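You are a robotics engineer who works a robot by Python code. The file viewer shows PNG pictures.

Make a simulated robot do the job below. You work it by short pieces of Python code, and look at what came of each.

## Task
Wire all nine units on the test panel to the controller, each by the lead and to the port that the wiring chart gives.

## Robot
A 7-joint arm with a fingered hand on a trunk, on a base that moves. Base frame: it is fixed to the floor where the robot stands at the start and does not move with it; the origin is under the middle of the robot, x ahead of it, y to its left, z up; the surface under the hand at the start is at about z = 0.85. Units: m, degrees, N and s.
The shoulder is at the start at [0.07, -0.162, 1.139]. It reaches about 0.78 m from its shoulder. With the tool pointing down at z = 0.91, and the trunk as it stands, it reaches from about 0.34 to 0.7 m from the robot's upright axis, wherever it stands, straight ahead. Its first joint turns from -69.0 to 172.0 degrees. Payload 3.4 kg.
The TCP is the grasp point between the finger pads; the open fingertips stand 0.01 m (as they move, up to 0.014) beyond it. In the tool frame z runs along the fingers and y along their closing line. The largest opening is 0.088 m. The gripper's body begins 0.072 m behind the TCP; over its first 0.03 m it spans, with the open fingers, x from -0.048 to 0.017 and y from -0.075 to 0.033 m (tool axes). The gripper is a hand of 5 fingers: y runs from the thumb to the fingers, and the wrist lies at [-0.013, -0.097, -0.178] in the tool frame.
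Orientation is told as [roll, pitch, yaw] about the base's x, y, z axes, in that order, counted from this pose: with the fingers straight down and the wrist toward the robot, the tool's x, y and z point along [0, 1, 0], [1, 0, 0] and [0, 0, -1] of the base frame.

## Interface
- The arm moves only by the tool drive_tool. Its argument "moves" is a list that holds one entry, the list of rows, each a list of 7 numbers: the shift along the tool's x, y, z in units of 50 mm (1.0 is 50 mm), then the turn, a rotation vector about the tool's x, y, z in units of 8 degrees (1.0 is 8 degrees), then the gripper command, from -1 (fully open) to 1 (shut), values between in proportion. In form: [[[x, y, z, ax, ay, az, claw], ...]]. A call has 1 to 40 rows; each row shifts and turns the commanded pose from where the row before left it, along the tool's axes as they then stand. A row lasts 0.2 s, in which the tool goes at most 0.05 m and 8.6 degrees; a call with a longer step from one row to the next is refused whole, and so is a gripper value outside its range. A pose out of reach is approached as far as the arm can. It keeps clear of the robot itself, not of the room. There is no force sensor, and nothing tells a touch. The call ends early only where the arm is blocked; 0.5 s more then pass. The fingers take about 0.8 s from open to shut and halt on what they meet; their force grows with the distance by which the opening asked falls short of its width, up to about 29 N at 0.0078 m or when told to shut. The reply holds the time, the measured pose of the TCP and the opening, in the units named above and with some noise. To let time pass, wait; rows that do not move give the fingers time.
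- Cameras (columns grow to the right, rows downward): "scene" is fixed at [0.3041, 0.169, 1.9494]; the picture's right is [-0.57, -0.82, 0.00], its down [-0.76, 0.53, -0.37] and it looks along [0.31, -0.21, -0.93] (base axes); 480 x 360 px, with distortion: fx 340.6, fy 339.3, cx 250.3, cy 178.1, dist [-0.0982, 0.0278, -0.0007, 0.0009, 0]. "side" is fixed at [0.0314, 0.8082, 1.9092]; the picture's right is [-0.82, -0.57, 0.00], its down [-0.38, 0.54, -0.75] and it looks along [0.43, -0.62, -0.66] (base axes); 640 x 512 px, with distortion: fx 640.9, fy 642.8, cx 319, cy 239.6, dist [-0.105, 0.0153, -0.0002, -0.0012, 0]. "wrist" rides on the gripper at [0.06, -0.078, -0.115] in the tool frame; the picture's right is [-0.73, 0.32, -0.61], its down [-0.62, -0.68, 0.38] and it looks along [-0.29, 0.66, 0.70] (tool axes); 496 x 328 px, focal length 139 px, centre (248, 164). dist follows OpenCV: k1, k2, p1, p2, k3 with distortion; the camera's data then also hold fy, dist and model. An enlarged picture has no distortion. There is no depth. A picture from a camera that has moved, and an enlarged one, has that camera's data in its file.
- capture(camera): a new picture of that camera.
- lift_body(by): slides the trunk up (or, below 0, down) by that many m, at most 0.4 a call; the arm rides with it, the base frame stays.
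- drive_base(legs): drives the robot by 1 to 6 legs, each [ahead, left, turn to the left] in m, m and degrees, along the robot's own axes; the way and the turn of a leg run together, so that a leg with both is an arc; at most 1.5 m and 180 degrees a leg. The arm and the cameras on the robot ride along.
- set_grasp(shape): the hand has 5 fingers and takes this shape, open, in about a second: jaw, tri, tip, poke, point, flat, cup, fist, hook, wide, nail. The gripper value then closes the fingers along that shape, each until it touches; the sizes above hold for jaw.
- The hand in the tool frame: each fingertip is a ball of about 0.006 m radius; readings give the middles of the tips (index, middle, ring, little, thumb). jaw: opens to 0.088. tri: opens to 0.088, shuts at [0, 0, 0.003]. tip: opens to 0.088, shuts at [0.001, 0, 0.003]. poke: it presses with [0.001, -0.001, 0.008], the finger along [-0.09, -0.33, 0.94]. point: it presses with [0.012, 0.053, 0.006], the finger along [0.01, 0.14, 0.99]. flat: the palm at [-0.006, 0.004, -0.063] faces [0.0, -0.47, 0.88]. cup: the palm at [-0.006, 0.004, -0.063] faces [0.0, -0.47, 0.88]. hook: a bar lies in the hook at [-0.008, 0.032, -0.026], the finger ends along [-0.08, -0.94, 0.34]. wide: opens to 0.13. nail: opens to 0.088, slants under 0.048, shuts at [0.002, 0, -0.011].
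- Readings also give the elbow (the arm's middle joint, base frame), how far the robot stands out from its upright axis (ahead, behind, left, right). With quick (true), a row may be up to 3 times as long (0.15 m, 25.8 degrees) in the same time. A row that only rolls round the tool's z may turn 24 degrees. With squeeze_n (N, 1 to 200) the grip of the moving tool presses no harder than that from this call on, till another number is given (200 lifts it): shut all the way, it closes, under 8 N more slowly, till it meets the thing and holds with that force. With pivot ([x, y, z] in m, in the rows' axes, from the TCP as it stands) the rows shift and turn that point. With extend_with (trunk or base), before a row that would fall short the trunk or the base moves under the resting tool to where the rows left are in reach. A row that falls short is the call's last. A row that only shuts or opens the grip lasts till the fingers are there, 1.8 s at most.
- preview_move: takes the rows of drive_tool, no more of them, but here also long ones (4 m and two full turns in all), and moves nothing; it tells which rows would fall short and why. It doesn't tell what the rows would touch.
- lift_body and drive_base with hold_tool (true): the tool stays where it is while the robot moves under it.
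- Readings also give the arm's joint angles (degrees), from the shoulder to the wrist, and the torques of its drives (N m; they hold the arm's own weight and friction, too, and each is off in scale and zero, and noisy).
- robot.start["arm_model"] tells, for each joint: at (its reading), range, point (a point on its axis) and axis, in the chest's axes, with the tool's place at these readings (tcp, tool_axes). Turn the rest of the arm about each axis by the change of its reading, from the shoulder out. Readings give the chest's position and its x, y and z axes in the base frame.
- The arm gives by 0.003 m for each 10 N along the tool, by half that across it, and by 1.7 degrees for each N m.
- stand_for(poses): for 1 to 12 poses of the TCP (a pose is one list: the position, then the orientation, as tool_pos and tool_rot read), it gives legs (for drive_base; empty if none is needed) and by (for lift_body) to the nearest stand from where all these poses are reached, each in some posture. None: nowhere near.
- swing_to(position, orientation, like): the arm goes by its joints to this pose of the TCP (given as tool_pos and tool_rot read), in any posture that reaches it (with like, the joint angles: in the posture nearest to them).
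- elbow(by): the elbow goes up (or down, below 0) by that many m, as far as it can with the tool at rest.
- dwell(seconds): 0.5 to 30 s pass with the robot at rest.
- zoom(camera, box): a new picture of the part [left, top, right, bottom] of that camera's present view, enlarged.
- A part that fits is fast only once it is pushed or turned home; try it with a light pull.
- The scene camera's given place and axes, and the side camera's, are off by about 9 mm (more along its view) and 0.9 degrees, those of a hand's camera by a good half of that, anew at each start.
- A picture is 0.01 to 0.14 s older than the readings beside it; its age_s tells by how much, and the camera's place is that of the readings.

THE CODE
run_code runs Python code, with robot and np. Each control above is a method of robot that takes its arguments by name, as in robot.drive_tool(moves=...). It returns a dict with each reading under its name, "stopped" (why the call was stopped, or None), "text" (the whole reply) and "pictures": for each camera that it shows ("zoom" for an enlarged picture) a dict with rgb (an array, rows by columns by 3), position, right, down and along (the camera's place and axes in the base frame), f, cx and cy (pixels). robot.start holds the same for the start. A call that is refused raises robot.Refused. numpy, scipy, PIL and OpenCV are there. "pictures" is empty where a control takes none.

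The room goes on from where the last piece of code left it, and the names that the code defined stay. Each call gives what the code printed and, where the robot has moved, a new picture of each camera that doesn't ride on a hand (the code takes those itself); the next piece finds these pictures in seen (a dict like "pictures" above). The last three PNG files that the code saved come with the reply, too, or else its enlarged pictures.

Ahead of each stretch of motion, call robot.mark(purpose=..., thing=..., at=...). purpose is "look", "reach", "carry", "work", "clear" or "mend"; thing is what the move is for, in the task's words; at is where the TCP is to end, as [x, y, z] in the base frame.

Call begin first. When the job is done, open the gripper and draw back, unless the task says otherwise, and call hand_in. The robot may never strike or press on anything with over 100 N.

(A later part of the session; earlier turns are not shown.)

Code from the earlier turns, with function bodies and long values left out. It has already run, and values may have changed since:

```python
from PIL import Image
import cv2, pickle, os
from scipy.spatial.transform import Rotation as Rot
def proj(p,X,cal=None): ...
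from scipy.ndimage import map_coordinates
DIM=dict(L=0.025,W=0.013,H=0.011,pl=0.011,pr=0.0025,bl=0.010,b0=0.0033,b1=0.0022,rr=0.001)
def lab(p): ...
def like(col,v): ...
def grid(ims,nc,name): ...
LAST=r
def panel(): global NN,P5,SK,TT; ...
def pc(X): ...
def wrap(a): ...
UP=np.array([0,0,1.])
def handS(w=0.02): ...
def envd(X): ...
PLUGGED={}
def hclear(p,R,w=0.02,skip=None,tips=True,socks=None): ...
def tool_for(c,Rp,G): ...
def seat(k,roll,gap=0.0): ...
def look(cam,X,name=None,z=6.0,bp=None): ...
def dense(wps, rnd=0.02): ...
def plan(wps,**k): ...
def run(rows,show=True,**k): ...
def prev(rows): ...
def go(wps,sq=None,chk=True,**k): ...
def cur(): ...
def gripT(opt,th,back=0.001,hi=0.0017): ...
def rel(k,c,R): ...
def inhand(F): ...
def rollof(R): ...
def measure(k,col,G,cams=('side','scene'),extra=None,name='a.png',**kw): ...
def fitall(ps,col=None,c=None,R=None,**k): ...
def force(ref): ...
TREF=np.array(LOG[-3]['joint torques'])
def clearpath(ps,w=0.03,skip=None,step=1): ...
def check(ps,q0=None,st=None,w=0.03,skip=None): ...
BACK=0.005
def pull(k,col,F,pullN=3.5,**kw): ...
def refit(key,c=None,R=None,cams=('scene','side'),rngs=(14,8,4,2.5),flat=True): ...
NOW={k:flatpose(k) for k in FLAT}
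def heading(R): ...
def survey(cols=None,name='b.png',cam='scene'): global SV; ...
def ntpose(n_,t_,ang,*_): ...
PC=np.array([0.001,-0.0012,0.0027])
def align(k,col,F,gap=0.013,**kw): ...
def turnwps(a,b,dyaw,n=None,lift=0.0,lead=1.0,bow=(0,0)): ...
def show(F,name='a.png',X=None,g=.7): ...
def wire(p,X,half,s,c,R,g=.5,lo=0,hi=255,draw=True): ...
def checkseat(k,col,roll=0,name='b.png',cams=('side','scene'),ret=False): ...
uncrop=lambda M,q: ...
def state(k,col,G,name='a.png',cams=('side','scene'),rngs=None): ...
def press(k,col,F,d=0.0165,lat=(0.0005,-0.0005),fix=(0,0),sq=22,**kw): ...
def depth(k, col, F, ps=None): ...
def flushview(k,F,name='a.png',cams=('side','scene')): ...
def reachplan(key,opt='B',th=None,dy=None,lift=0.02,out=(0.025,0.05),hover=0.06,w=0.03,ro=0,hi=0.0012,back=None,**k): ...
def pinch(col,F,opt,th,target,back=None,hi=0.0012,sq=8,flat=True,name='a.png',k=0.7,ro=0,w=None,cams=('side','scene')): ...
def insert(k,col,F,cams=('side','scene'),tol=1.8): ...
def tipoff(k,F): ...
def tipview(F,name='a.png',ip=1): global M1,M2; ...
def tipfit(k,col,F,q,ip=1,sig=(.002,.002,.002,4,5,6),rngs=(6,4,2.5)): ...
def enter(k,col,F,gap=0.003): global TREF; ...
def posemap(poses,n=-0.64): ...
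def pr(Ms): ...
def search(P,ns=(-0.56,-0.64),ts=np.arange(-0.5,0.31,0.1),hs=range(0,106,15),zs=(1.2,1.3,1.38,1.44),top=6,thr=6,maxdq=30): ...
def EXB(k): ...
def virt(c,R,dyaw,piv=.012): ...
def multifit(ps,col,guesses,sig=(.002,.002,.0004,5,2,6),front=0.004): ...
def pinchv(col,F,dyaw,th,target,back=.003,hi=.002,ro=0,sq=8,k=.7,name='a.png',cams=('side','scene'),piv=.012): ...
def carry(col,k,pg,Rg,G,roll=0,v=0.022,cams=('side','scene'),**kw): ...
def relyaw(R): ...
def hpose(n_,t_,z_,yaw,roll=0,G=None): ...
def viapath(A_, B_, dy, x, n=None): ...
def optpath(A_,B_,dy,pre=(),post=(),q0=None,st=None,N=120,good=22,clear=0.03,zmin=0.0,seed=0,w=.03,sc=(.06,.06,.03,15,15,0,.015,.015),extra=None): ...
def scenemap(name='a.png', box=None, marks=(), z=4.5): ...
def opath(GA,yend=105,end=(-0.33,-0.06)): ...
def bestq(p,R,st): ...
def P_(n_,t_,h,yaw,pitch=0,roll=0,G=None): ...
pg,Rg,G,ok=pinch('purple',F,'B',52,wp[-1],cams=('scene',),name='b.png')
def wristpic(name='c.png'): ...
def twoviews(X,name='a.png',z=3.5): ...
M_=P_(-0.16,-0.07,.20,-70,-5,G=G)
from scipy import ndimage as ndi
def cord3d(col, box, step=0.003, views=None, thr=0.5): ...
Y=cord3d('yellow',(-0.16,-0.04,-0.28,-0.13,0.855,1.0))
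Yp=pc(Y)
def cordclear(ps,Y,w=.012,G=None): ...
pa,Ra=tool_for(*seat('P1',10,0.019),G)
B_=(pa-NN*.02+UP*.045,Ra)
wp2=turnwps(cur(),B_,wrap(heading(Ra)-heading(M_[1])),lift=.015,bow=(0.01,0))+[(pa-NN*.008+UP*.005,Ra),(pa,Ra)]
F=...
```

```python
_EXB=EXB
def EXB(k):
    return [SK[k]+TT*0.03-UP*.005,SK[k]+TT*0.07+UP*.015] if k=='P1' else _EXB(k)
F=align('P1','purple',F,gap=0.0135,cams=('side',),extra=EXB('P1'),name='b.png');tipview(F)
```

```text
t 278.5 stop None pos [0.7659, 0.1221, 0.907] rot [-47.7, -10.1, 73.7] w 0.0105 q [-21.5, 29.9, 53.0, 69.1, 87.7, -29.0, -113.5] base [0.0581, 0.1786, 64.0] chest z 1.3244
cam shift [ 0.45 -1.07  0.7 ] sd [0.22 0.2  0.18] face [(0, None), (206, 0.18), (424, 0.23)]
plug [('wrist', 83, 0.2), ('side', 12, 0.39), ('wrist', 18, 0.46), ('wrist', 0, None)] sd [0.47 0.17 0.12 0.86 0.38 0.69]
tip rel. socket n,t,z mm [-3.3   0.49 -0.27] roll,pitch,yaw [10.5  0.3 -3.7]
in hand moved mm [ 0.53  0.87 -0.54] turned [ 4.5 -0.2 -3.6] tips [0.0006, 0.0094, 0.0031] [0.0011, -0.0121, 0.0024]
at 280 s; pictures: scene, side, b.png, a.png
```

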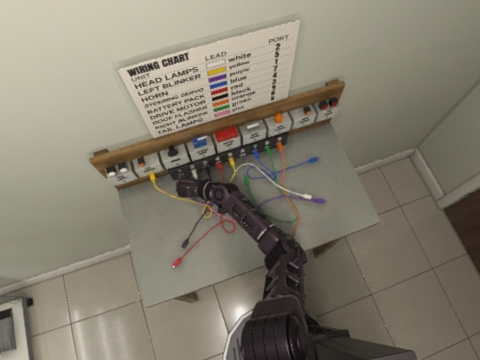

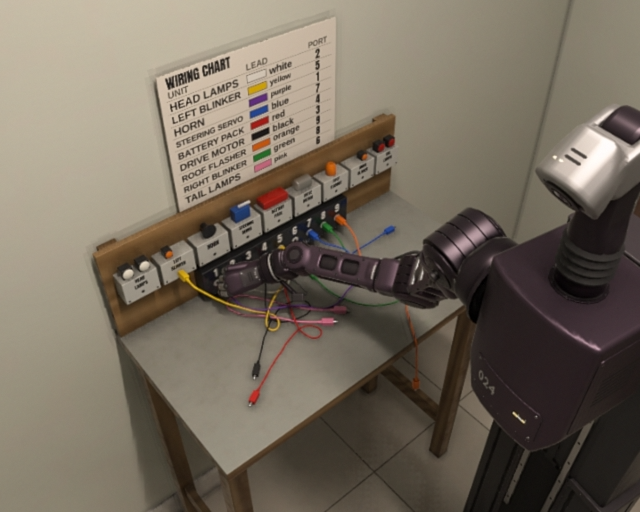

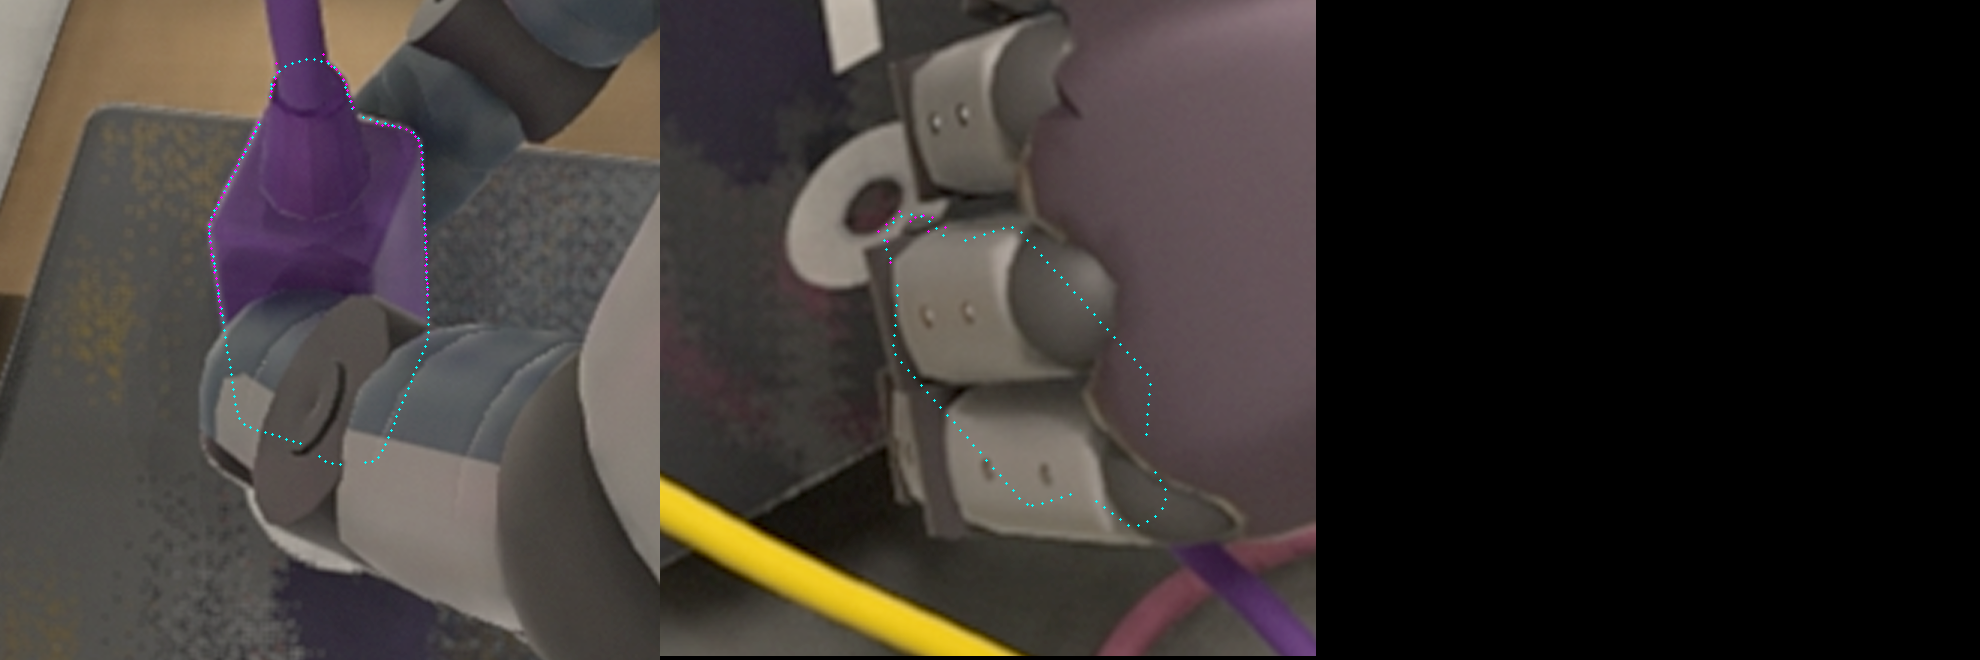

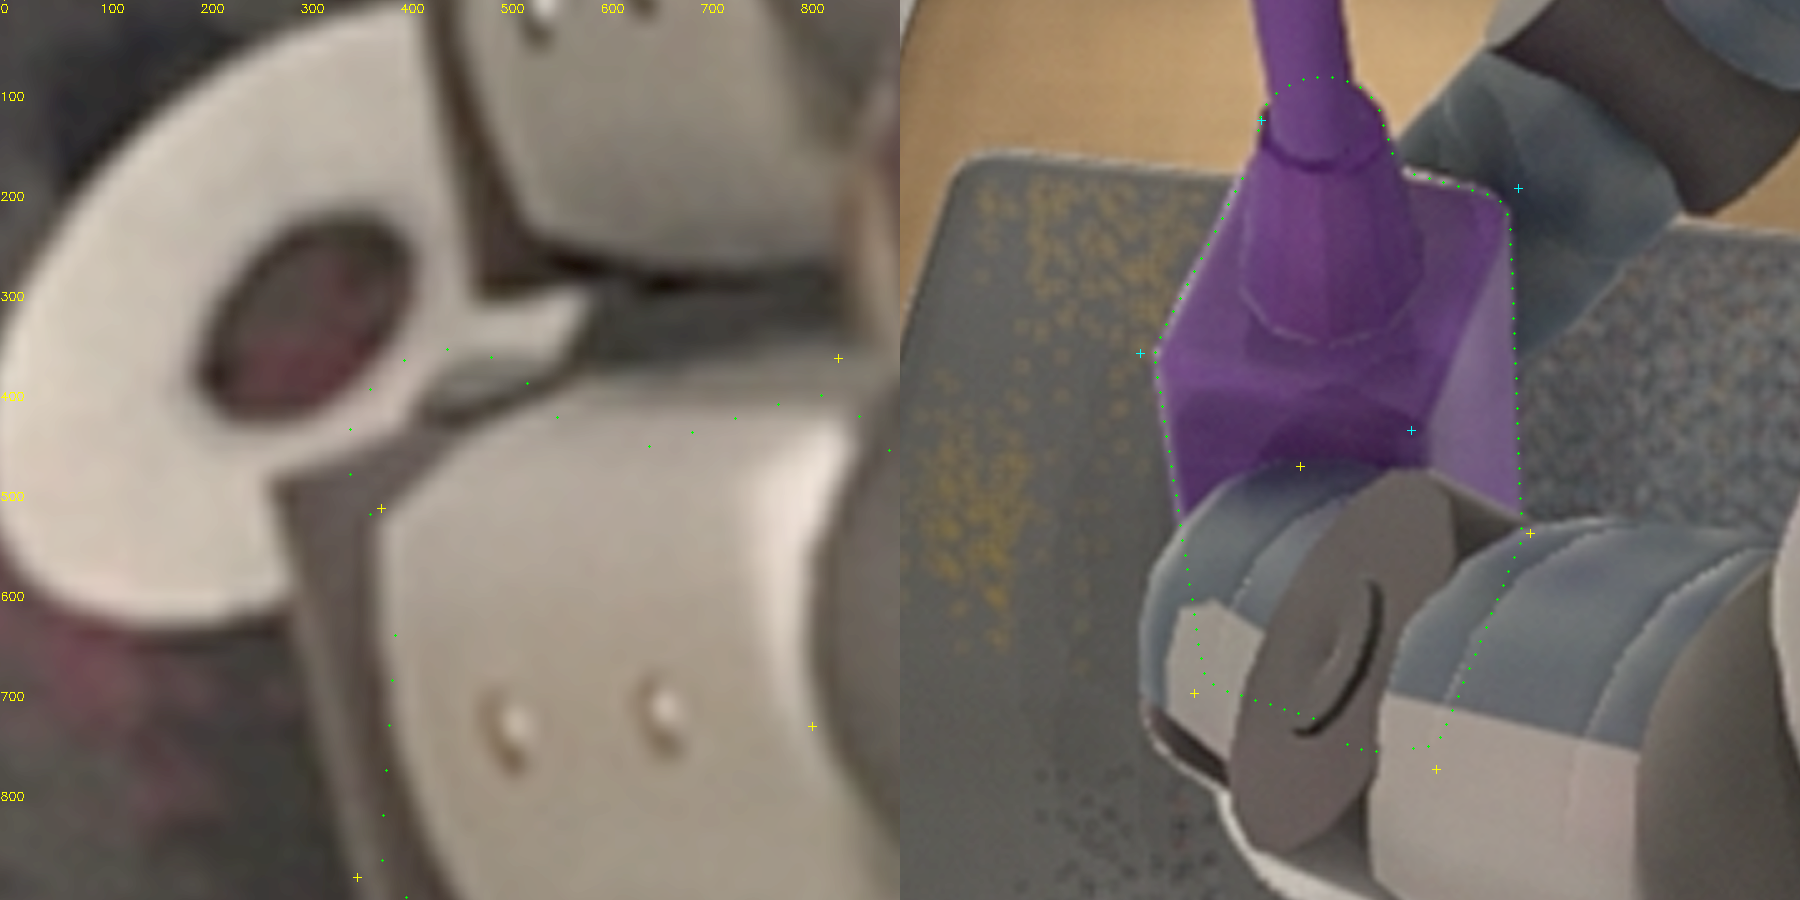

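```python
F3=tipfit('P1','purple',F,(497,460));tipview(F3)
G=inhand(F3);p_,R_=tool_for(*seat('P1',rollof(F3['R'])),G);H=handS(.012);X=p_+H[:,:3]@R_.T;print(((envd(X)-H[:,3])*1e3).round(0))
G0=gripT('B',52,BACK,.0012);print(((G[0]-G0[0])@G0[1]*1e3).round(1),Rot.from_matrix(G0[1].T@G[1]).as_euler('xyz',degrees=True).round(1))
```

```text
cam shift [ 0.41 -1.08  0.7 ] sd [0.22 0.2  0.18] face [(0, None), (206, 0.19), (426, 0.23)]
plug [('wrist', 80, 0.18), ('wrist', 18, 0.57), ('wrist', 0, None)] sd [0.22 0.1  0.1  0.76 0.26 0.44]
tip rel. socket n,t,z mm [-4.45  1.11 -0.12] roll,pitch,yaw [ 9.7  0.5 -3.3]
tip residual px [-0. -0.]
[11. 21. 34. 49. 60.  9. 18. 39. 47. 20. 22. 15. 16. 13. 14. 23. 35. 39. 49. 61. 75. 83. 59. 87.]
[-1.1 -0.3  0.1] [-0.1 -4.1 -2.2]
at 280 s; pictures: a.png
```

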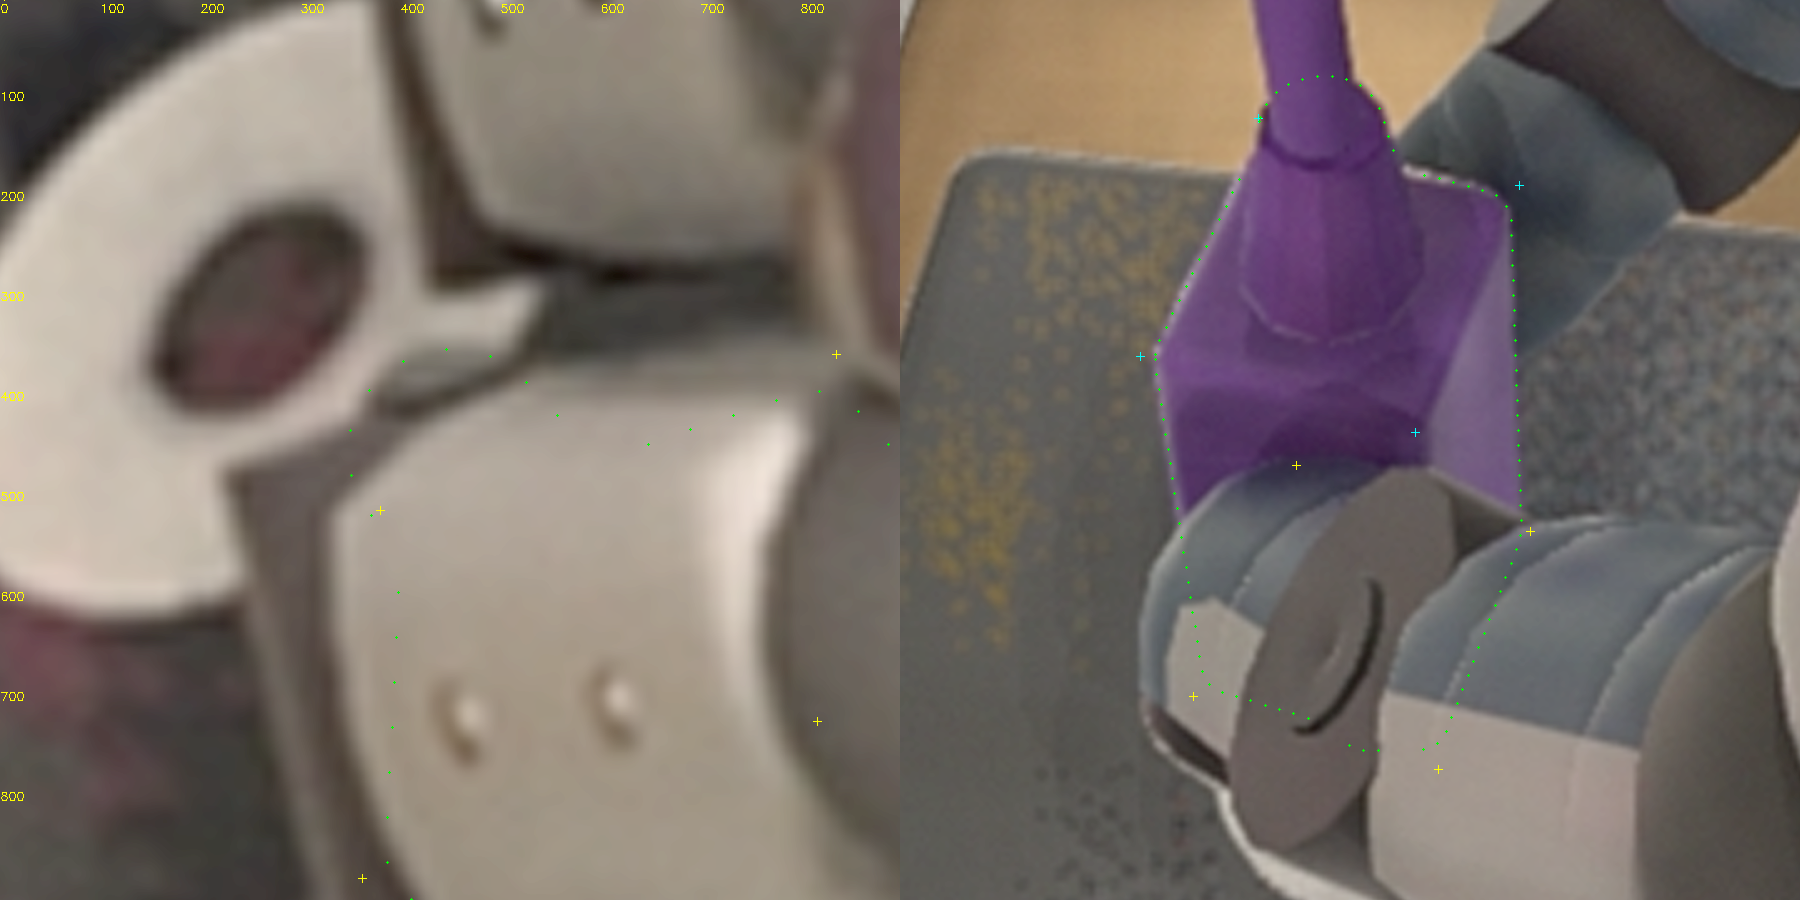

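```python
def tilt(F):
    # offset of the plug's back from the socket's axis (t,z, m): the pin is in the hole, so this is what tilts it
    b=F['d'][1:]*1e-3+np.radians([F['rpy'][2],F['rpy'][1]])*DIM['L'];return b
def insert(k,col,F,cams=('side','scene'),tol=1.8,total=0.0105):
    G,ro=enter(k,col,F);F=state(k,col,G,cams=cams,name='b.png')
    if not(F['d'][0]>-8.2 and np.linalg.norm(F['d'][1:])<tol and np.abs(F['rpy'][1:]).max()<6):print('NOT PRESSED');return F,False
    d=total-F['d'][0]*.85e-3;fix=-np.clip(tilt(F)*.8,-.002,.002);print('fix',fix*1e3)
    F=press(k,col,F,d=0.0065,fix=fix,lat=(0.0003,-0.0004),cams=cams,name='c.png');fix=-np.clip(tilt(F)*(1.1 if F['d'][0]<-2 else .5),-.0025,.0025);print('fix',fix*1e3)
    if np.abs(F['rpy'][1:]).max()>7:print('TILTED');return F,False
    F=press(k,col,F,d=d-0.0065 if F['d'][0]<-1.5 else max(0.002,(15-F['f'][0])/1460),fix=fix,lat=(0.0003,-0.0004),cams=cams,name='c.png')
    if F['d'][0]<-2.0 or np.abs(F['rpy'][1:]).max()>5:print('NOT HOME');return F,False
    F=pull(k,col,F,pullN=2.5,cams=cams);F2=depth(k,col,F);flushview(k,F,'c.png');return F,bool(F['d'][0]>-2.0)
def press(k,col,F,d=0.0165,lat=(0.0005,-0.0005),fix=(0,0),sq=22,**kw):
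    G=inhand(F);p,R=cur();n=max(1,int(round(d/.0033)));v=R.T@(NN*d+TT*lat[0]+UP*lat[1])/.05;u=R.T@(TT*fix[0]+UP*fix[1])/.05
    run([[*u.tolist(),0,0,0,1.0]]+[[*(v/n).tolist(),0,0,0,1.0]]*n,squeeze_n=sq);f=force(TREF);print('force',f,'tips',LAST['fingertips'][0],LAST['fingertips'][4])
    F2=state(k,col,G,**kw);F2['f']=f;p,R=F2['tool'];print('pinch in plug frame',((p+R@PC-F2['c'])@F2['R']*1e3).round(1));return F2
F,ok=insert('P1','purple',F3,cams=('side',));print(ok)
```

```text
t 281.3 stop None pos [0.7736, 0.1182, 0.908] rot [-48.3, -9.9, 77.4] w 0.0096 q [-19.0, 32.1, 55.1, 62.7, 93.9, -34.7, -124.0] base [0.0581, 0.1786, 64.0] chest z 1.3261
force [ 6.9 -1.7 -0.3] tips [0.0012, 0.0081, 0.0032] [0.0011, -0.0121, 0.0024]
front by hand n,t,z [-4.8  -0.14  1.12]
front by sight [-5.95  0.32  0.79] rpy [9.4 0.8 0. ] [82, 0, 30, 0]
fix [-0.2756 -0.9235]
t 282.5 stop None pos [0.7789, 0.1168, 0.9063] rot [-48.2, -10.0, 77.3] w 0.0072 q [-17.6, 33.0, 55.4, 60.0, 94.8, -35.5, -126.1] base [0.0581, 0.1786, 64.0] chest z 1.3243
force [ 8.8 -2.2 -0.8] tips [0.0012, 0.0081, 0.0032] [0.0019, -0.0101, 0.0028]
front by hand n,t,z [-1.07  0.44 -0.84]
front by sight [-1.5   0.41  0.22] rpy [ 8.3 -2.3 -1.7] [84, 0, 29, 0]
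pinch in plug frame [-2.1 -0.1  1.3]
fix [0.1862 0.4102]
t 283.6 stop None pos [0.7813, 0.115, 0.9072] rot [-48.2, -9.9, 77.7] w 0.0078 q [-16.4, 34.2, 55.8, 57.1, 95.7, -36.8, -128.1] base [0.0579, 0.1786, 64.0] chest z 1.3245
force [21.2 -2.7 -3.1] tips [0.0008, 0.0092, 0.0026] [0.0019, -0.0101, 0.0028]
front by hand n,t,z [1.48 1.   1.14]
front by sight [-0.24  0.48  0.43] rpy [ 8.3 -0.3 -0.9] [75, 0, 32, 0]
pinch in plug frame [-0.4 -0.4  1.5]
t 284.7 stop None pos [0.7786, 0.1164, 0.9052] rot [-48.5, -9.8, 77.2] w 0.0073 q [-18.3, 32.2, 55.5, 61.8, 94.1, -34.9, -125.2] base [0.0584, 0.1785, 64.0] chest z 1.3261
pull force [-3.3 -0.8 -1.3]
front by hand n,t,z [-3.29  0.66 -1.24]
front by sight [-1.53  1.23  0.52] rpy [ 5.9 -2.6 -0.7] [78, 0, 31, 0]
on-axis fit: front [-0.68  0.06  0.14] rpy [ 6.9 -2.   0.3]
True
at 285 s; pictures: scene, side, b.png, a.png, c.png
```

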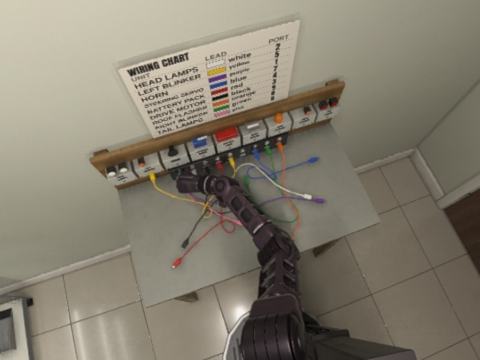

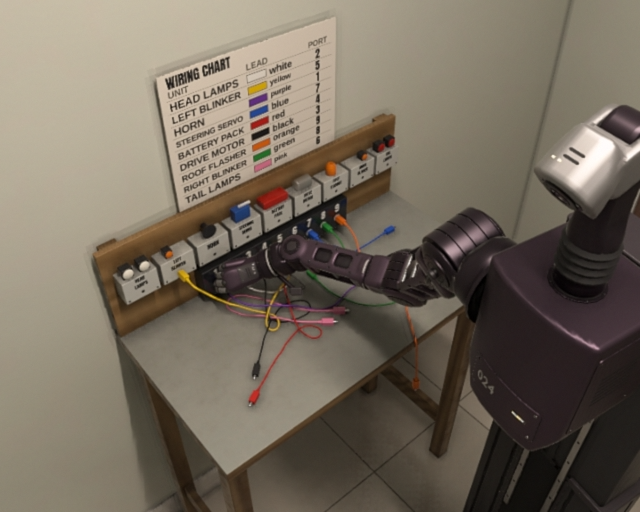

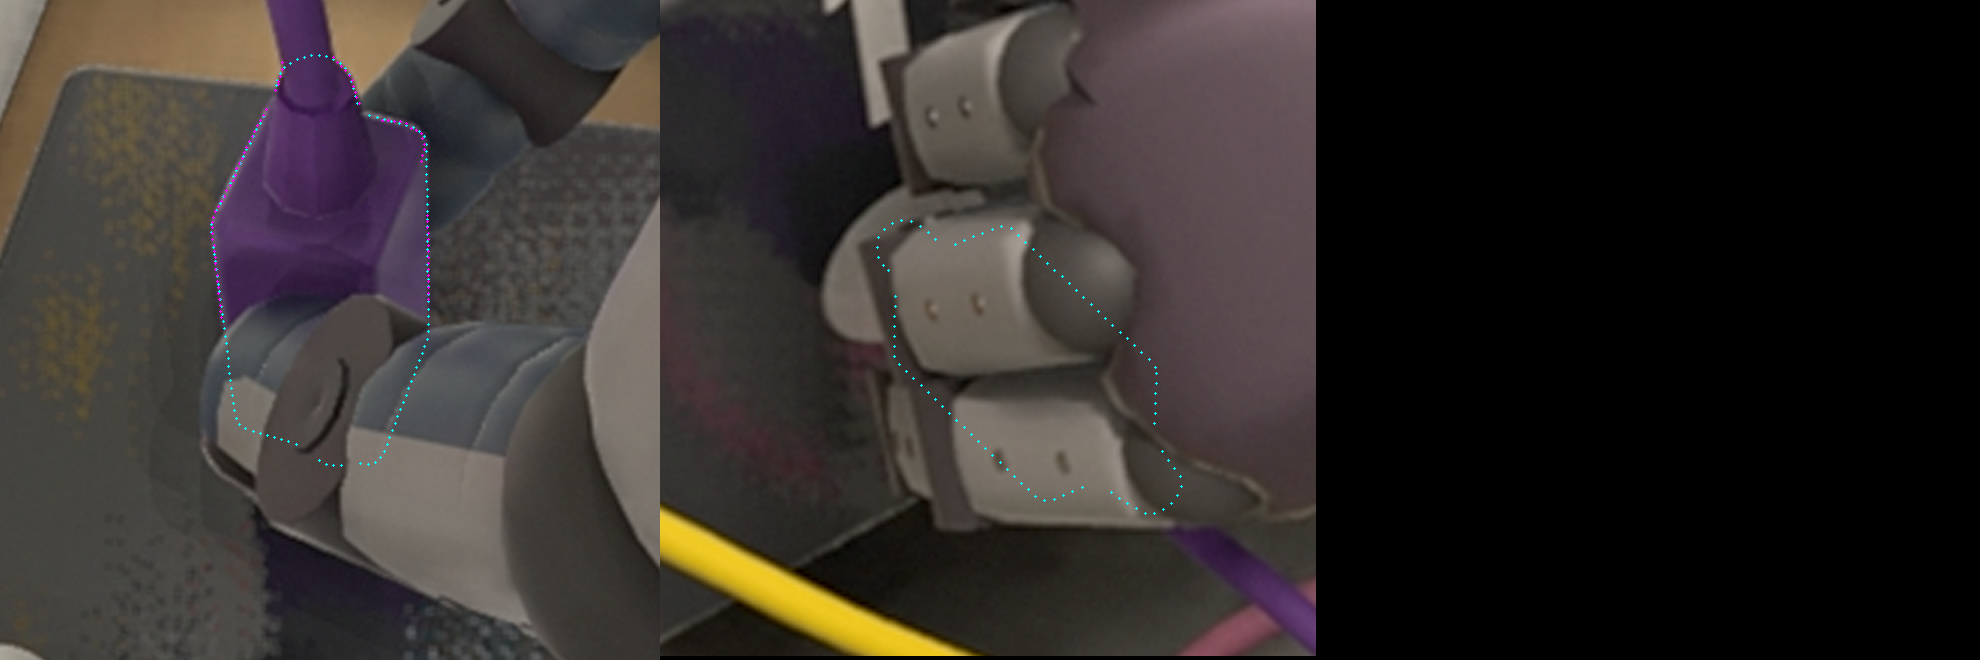

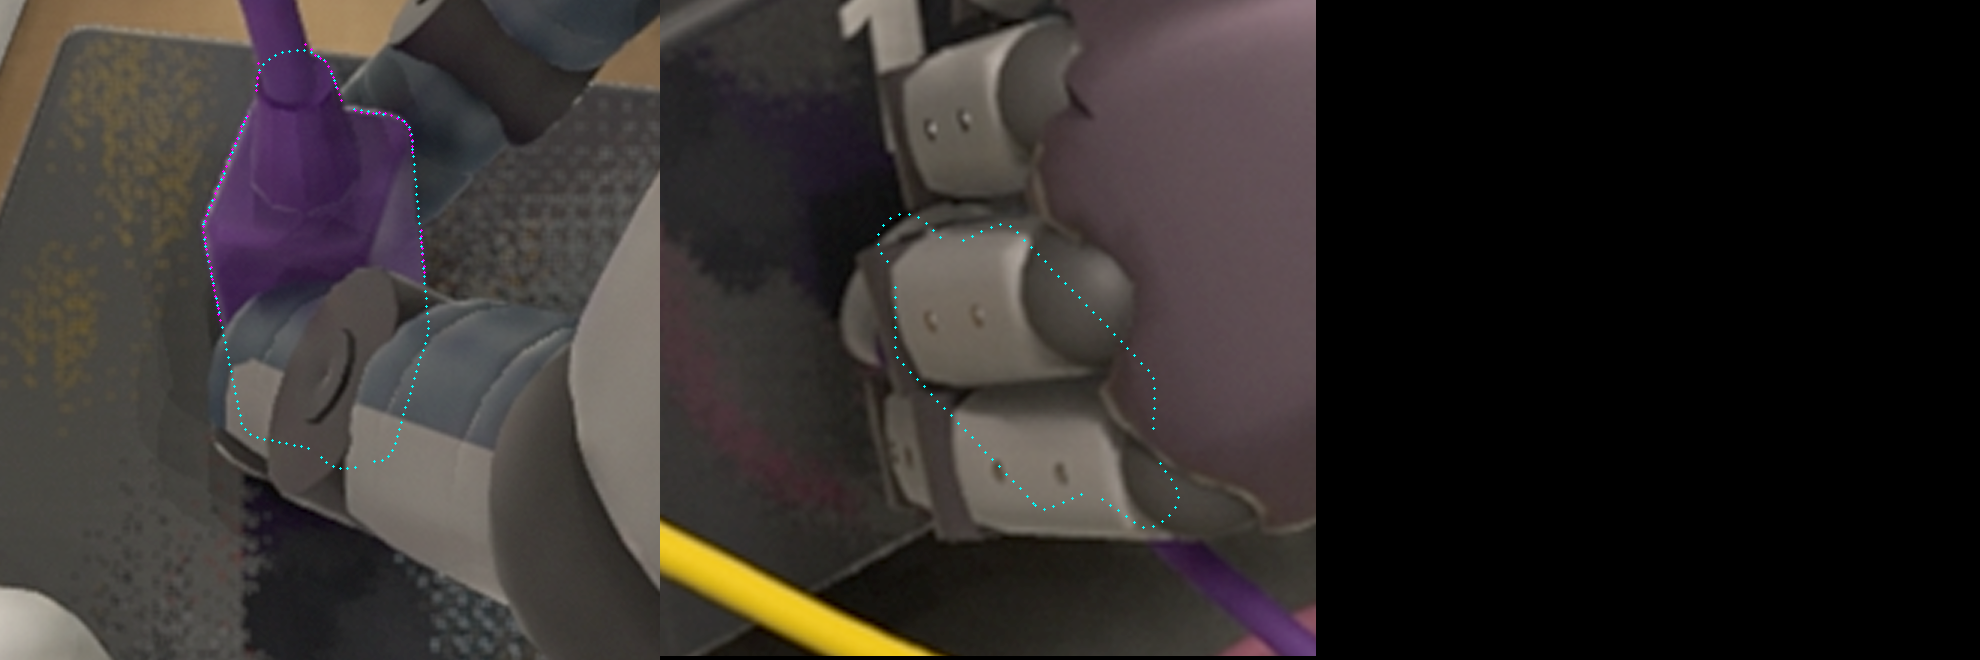

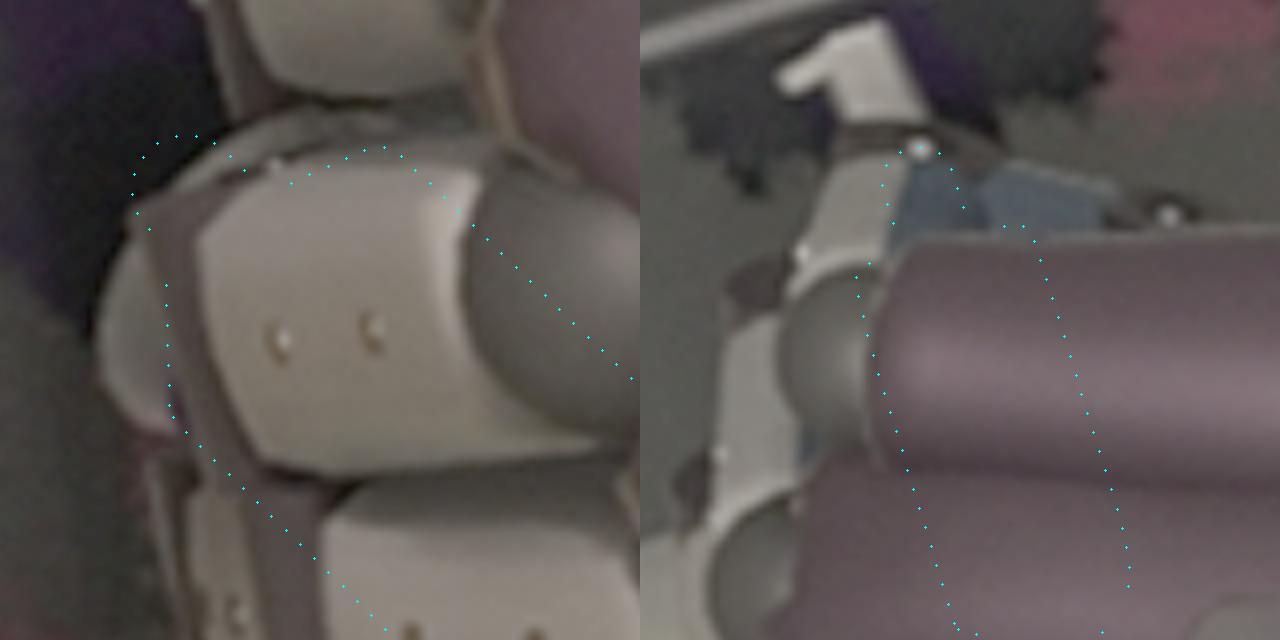

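```python
PLUGGED['P1']='purple'
S=survey(['white','purple','green','pink'],'b.png','scene')
```

```text
white [(np.float64(-0.203), np.float64(0.205), -126, 0.99)]
purple [(np.float64(-0.231), np.float64(0.239), -114, 0.99), (np.float64(-0.225), np.float64(0.22), 72, 0.56)]
green [(np.float64(-0.076), np.float64(0.029), -6, 1.0), (np.float64(-0.013), np.float64(0.14), 0, 0.75)]
pink [(np.float64(-0.211), np.float64(-0.044), -132, 0.8)]
at 285 s; pictures: b.png
```

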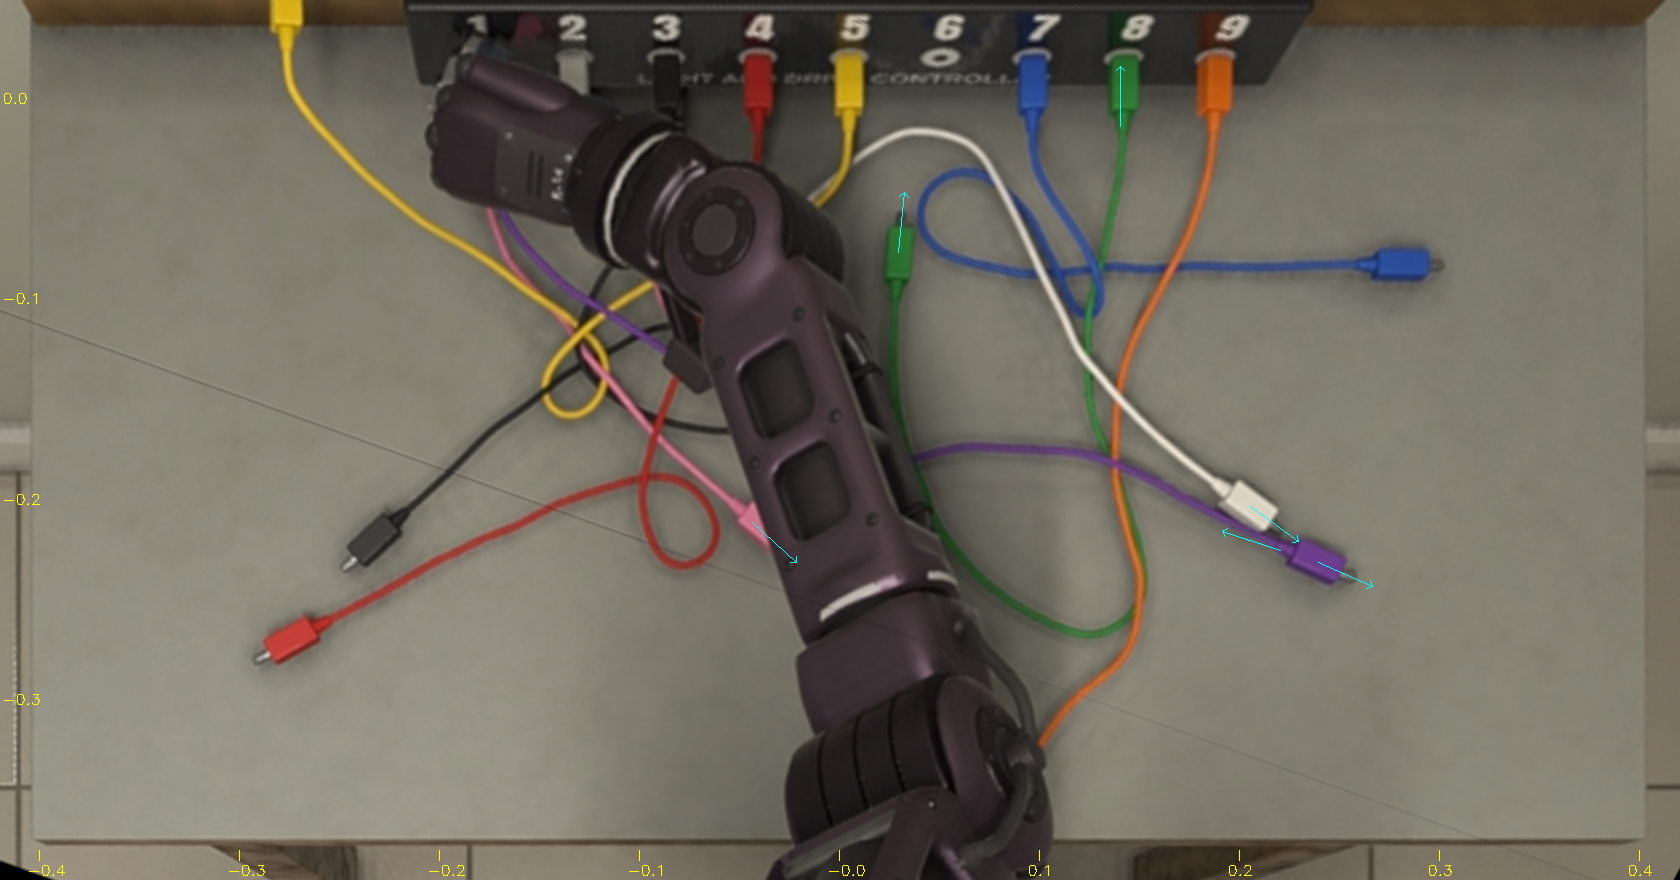

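```python
import inspect
scenemap('a.png',(-0.40,0.05,-0.42,0.42))
twoviews(ntpose(-0.15,0.2,0)[0],'b.png',z=3.0)
r=robot.capture(camera='side')['pictures']['side'];Image.fromarray(cv2.resize(r['rgb'],None,fx=2,fy=2,interpolation=cv2.INTER_CUBIC)).save('c.png')
print(PLUGGED)
```

```text
{'P8': 'green', 'P7': 'blue', 'P9': 'orange', 'P2': 'white', 'P3': 'black', 'P4': 'red', 'P5': 'yellow', 'U2': 'yellow', 'P1': 'purple'}
at 285 s; pictures: a.png, b.png, c.png
```

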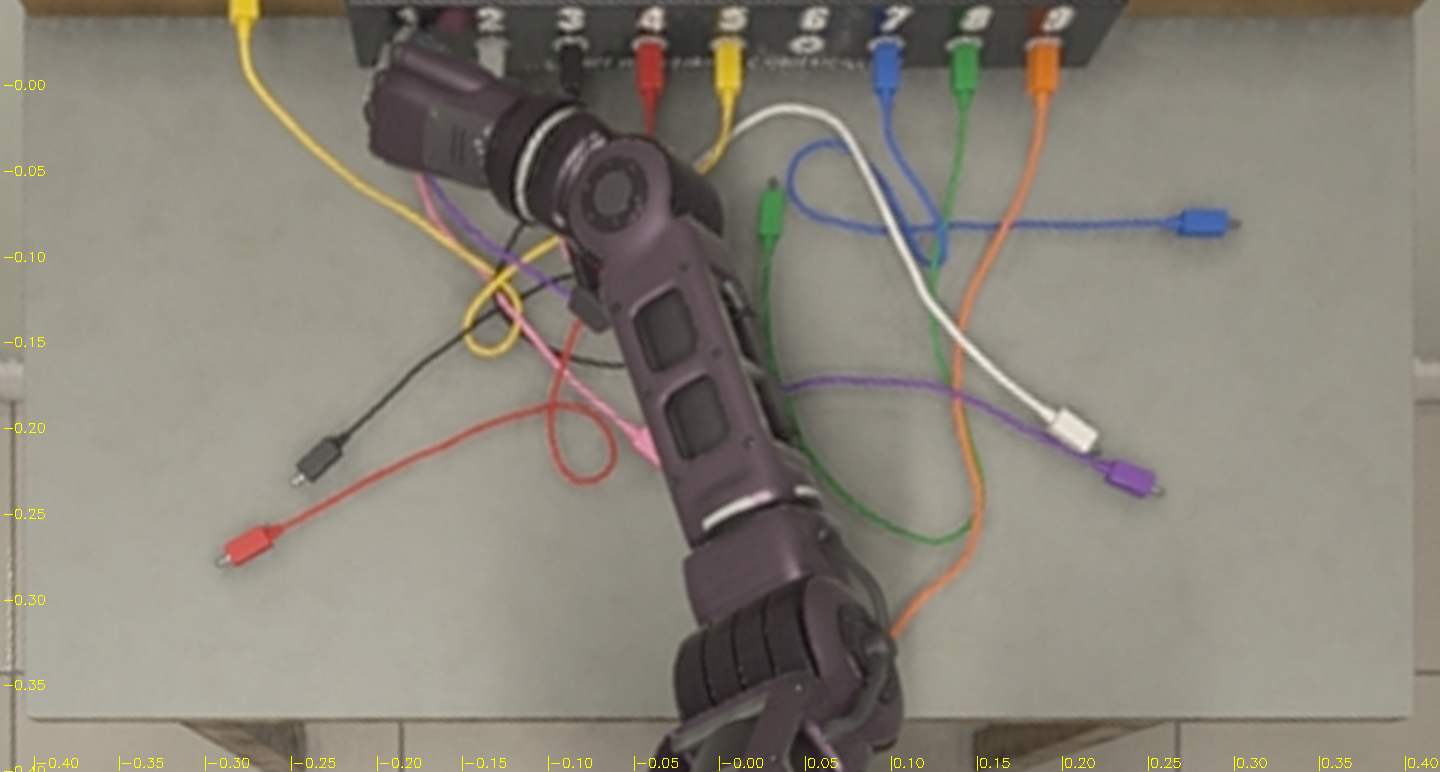

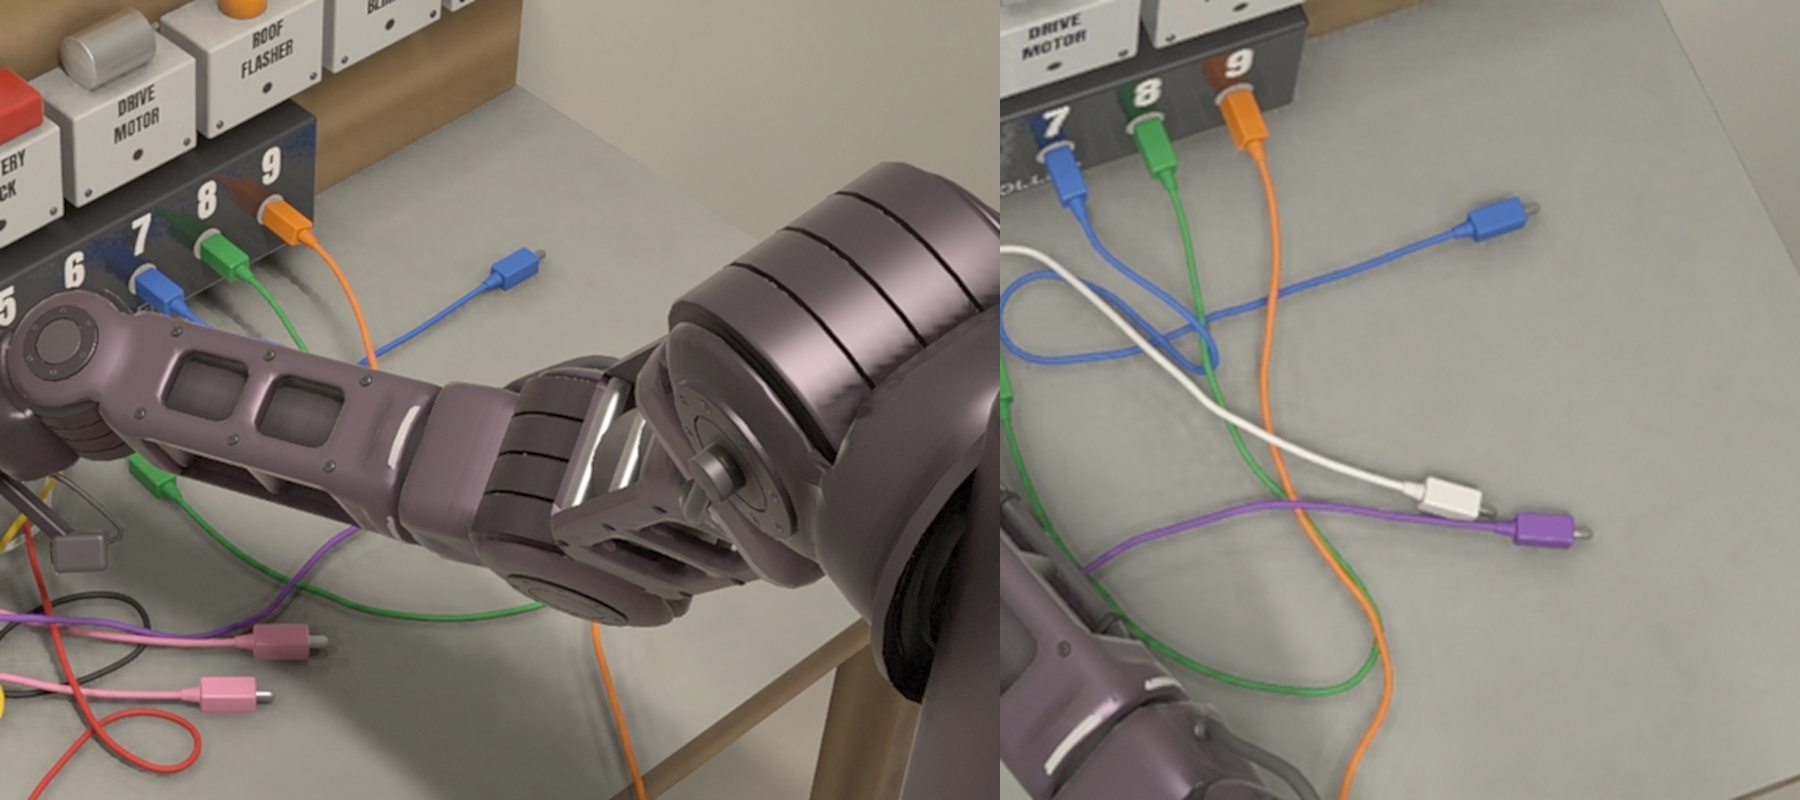

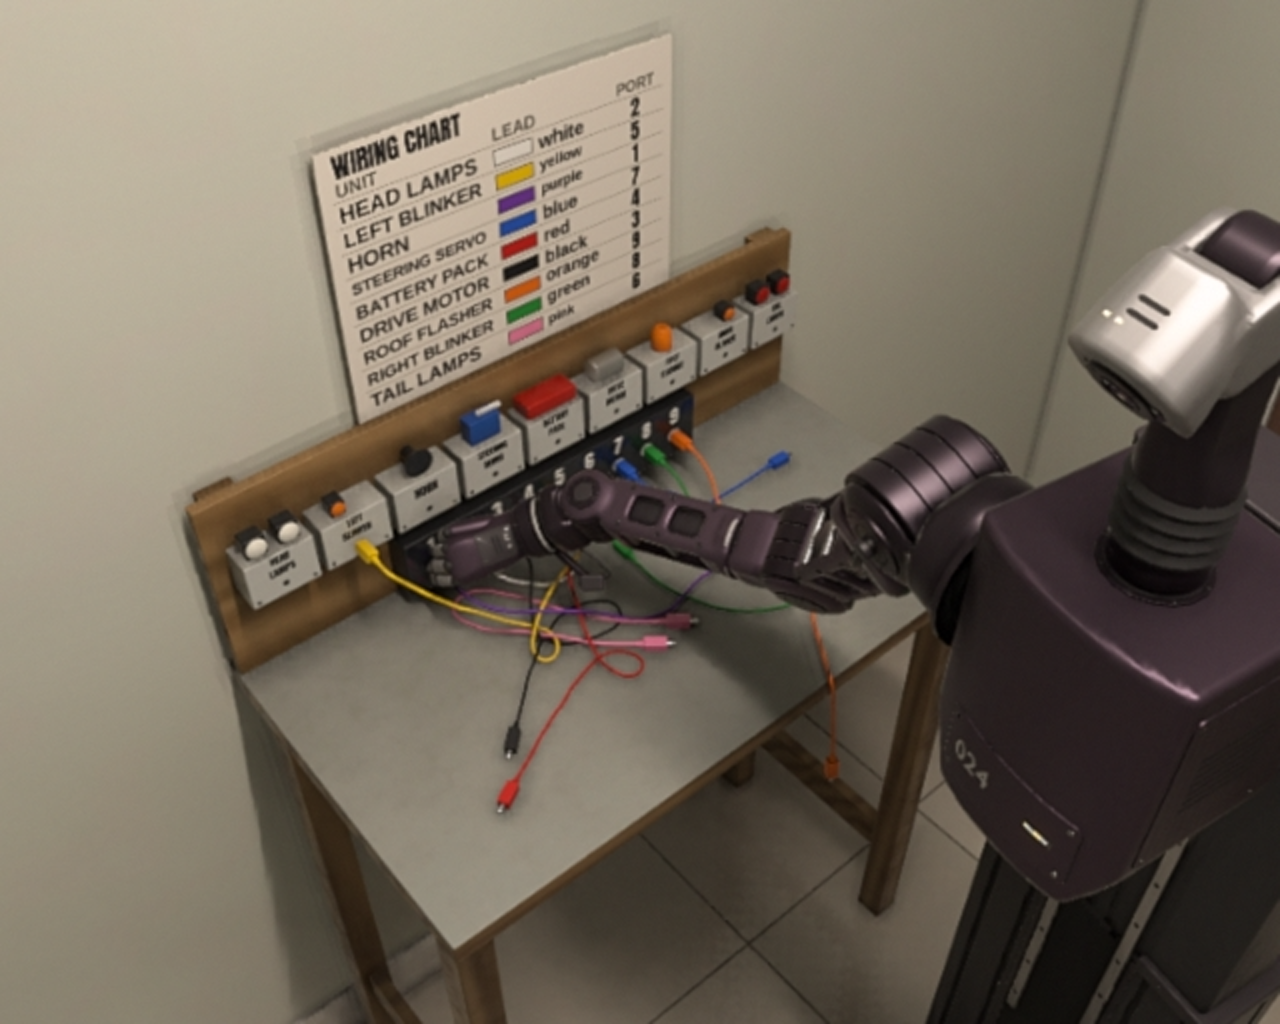

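```python
print(NOW.keys())
ims=[]
ims+=refit(('purple',1),*ntpose(-0.231,0.239,-114),cams=('scene',))
ims+=refit(('white',1),*ntpose(-0.203,0.205,-126),cams=('scene',))
ims+=refit(('blue',1),*ntpose(-0.082,0.281,-91))
grid(ims,4,'a.png')
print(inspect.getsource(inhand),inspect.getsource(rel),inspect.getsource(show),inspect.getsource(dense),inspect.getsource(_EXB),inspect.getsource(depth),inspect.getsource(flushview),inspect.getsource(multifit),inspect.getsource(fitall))
```

```text
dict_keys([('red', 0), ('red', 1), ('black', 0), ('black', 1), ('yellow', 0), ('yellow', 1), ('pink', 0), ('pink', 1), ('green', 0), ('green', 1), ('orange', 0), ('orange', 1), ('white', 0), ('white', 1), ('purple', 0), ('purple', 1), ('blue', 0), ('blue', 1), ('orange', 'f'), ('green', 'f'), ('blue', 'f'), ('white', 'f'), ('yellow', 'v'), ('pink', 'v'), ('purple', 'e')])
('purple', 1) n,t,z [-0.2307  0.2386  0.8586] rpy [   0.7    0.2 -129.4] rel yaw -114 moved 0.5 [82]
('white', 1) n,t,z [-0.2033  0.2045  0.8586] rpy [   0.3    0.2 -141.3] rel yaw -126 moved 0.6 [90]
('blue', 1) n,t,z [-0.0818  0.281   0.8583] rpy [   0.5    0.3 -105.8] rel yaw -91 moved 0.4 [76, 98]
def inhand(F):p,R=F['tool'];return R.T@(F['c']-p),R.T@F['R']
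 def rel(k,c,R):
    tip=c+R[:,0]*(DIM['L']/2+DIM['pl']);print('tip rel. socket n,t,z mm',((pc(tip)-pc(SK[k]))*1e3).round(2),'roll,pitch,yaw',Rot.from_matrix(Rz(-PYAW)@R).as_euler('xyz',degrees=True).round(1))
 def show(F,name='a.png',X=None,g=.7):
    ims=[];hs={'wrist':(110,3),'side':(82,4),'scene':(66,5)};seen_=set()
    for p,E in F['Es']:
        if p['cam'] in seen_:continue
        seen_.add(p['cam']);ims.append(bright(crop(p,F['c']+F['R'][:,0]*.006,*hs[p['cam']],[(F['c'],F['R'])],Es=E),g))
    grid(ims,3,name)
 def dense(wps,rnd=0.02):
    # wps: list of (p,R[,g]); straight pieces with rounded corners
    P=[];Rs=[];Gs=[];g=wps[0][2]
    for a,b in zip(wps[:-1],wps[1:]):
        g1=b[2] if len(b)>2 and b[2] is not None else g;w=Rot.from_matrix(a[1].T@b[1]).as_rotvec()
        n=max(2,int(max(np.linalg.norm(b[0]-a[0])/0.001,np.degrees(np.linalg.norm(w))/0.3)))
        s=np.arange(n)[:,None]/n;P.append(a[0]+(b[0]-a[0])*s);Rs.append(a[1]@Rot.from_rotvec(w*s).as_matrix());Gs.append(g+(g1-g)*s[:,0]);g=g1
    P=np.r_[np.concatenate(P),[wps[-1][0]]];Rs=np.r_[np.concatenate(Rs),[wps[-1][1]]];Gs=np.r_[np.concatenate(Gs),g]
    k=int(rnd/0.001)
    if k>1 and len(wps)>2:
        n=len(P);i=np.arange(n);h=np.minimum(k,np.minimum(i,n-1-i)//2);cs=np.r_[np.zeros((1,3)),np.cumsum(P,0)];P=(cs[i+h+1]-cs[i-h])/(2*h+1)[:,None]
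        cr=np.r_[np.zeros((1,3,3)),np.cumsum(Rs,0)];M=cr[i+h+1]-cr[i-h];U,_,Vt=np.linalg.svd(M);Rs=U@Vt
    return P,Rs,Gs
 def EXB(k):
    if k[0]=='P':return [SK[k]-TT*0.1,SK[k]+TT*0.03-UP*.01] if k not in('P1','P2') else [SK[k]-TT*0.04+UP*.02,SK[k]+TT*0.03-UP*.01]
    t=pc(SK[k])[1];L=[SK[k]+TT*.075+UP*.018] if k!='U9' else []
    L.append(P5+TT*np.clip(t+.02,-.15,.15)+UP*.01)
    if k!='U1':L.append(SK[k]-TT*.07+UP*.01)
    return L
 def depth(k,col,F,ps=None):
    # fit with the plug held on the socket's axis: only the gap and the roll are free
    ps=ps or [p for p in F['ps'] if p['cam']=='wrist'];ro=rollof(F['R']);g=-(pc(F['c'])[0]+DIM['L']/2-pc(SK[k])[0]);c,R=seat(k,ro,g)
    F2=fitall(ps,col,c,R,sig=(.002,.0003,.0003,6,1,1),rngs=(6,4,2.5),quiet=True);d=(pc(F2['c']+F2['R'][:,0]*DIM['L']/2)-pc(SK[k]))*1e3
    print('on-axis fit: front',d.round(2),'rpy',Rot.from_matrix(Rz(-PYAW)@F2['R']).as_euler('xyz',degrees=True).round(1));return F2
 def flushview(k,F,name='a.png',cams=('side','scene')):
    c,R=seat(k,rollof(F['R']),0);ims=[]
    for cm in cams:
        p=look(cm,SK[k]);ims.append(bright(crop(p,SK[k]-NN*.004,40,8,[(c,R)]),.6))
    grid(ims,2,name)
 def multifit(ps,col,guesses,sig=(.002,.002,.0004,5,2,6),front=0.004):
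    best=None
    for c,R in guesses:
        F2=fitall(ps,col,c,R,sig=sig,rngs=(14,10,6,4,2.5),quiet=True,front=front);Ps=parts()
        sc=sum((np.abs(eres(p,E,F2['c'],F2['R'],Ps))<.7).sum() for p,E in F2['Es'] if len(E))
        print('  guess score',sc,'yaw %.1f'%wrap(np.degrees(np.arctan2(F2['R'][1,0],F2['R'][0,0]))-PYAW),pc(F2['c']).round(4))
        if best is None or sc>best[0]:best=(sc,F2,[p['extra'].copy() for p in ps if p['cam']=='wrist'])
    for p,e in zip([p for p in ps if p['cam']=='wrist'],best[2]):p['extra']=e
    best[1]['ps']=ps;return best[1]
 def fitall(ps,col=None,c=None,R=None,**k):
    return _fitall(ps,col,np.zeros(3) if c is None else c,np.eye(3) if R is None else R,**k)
at 285 s; pictures: a.png
```

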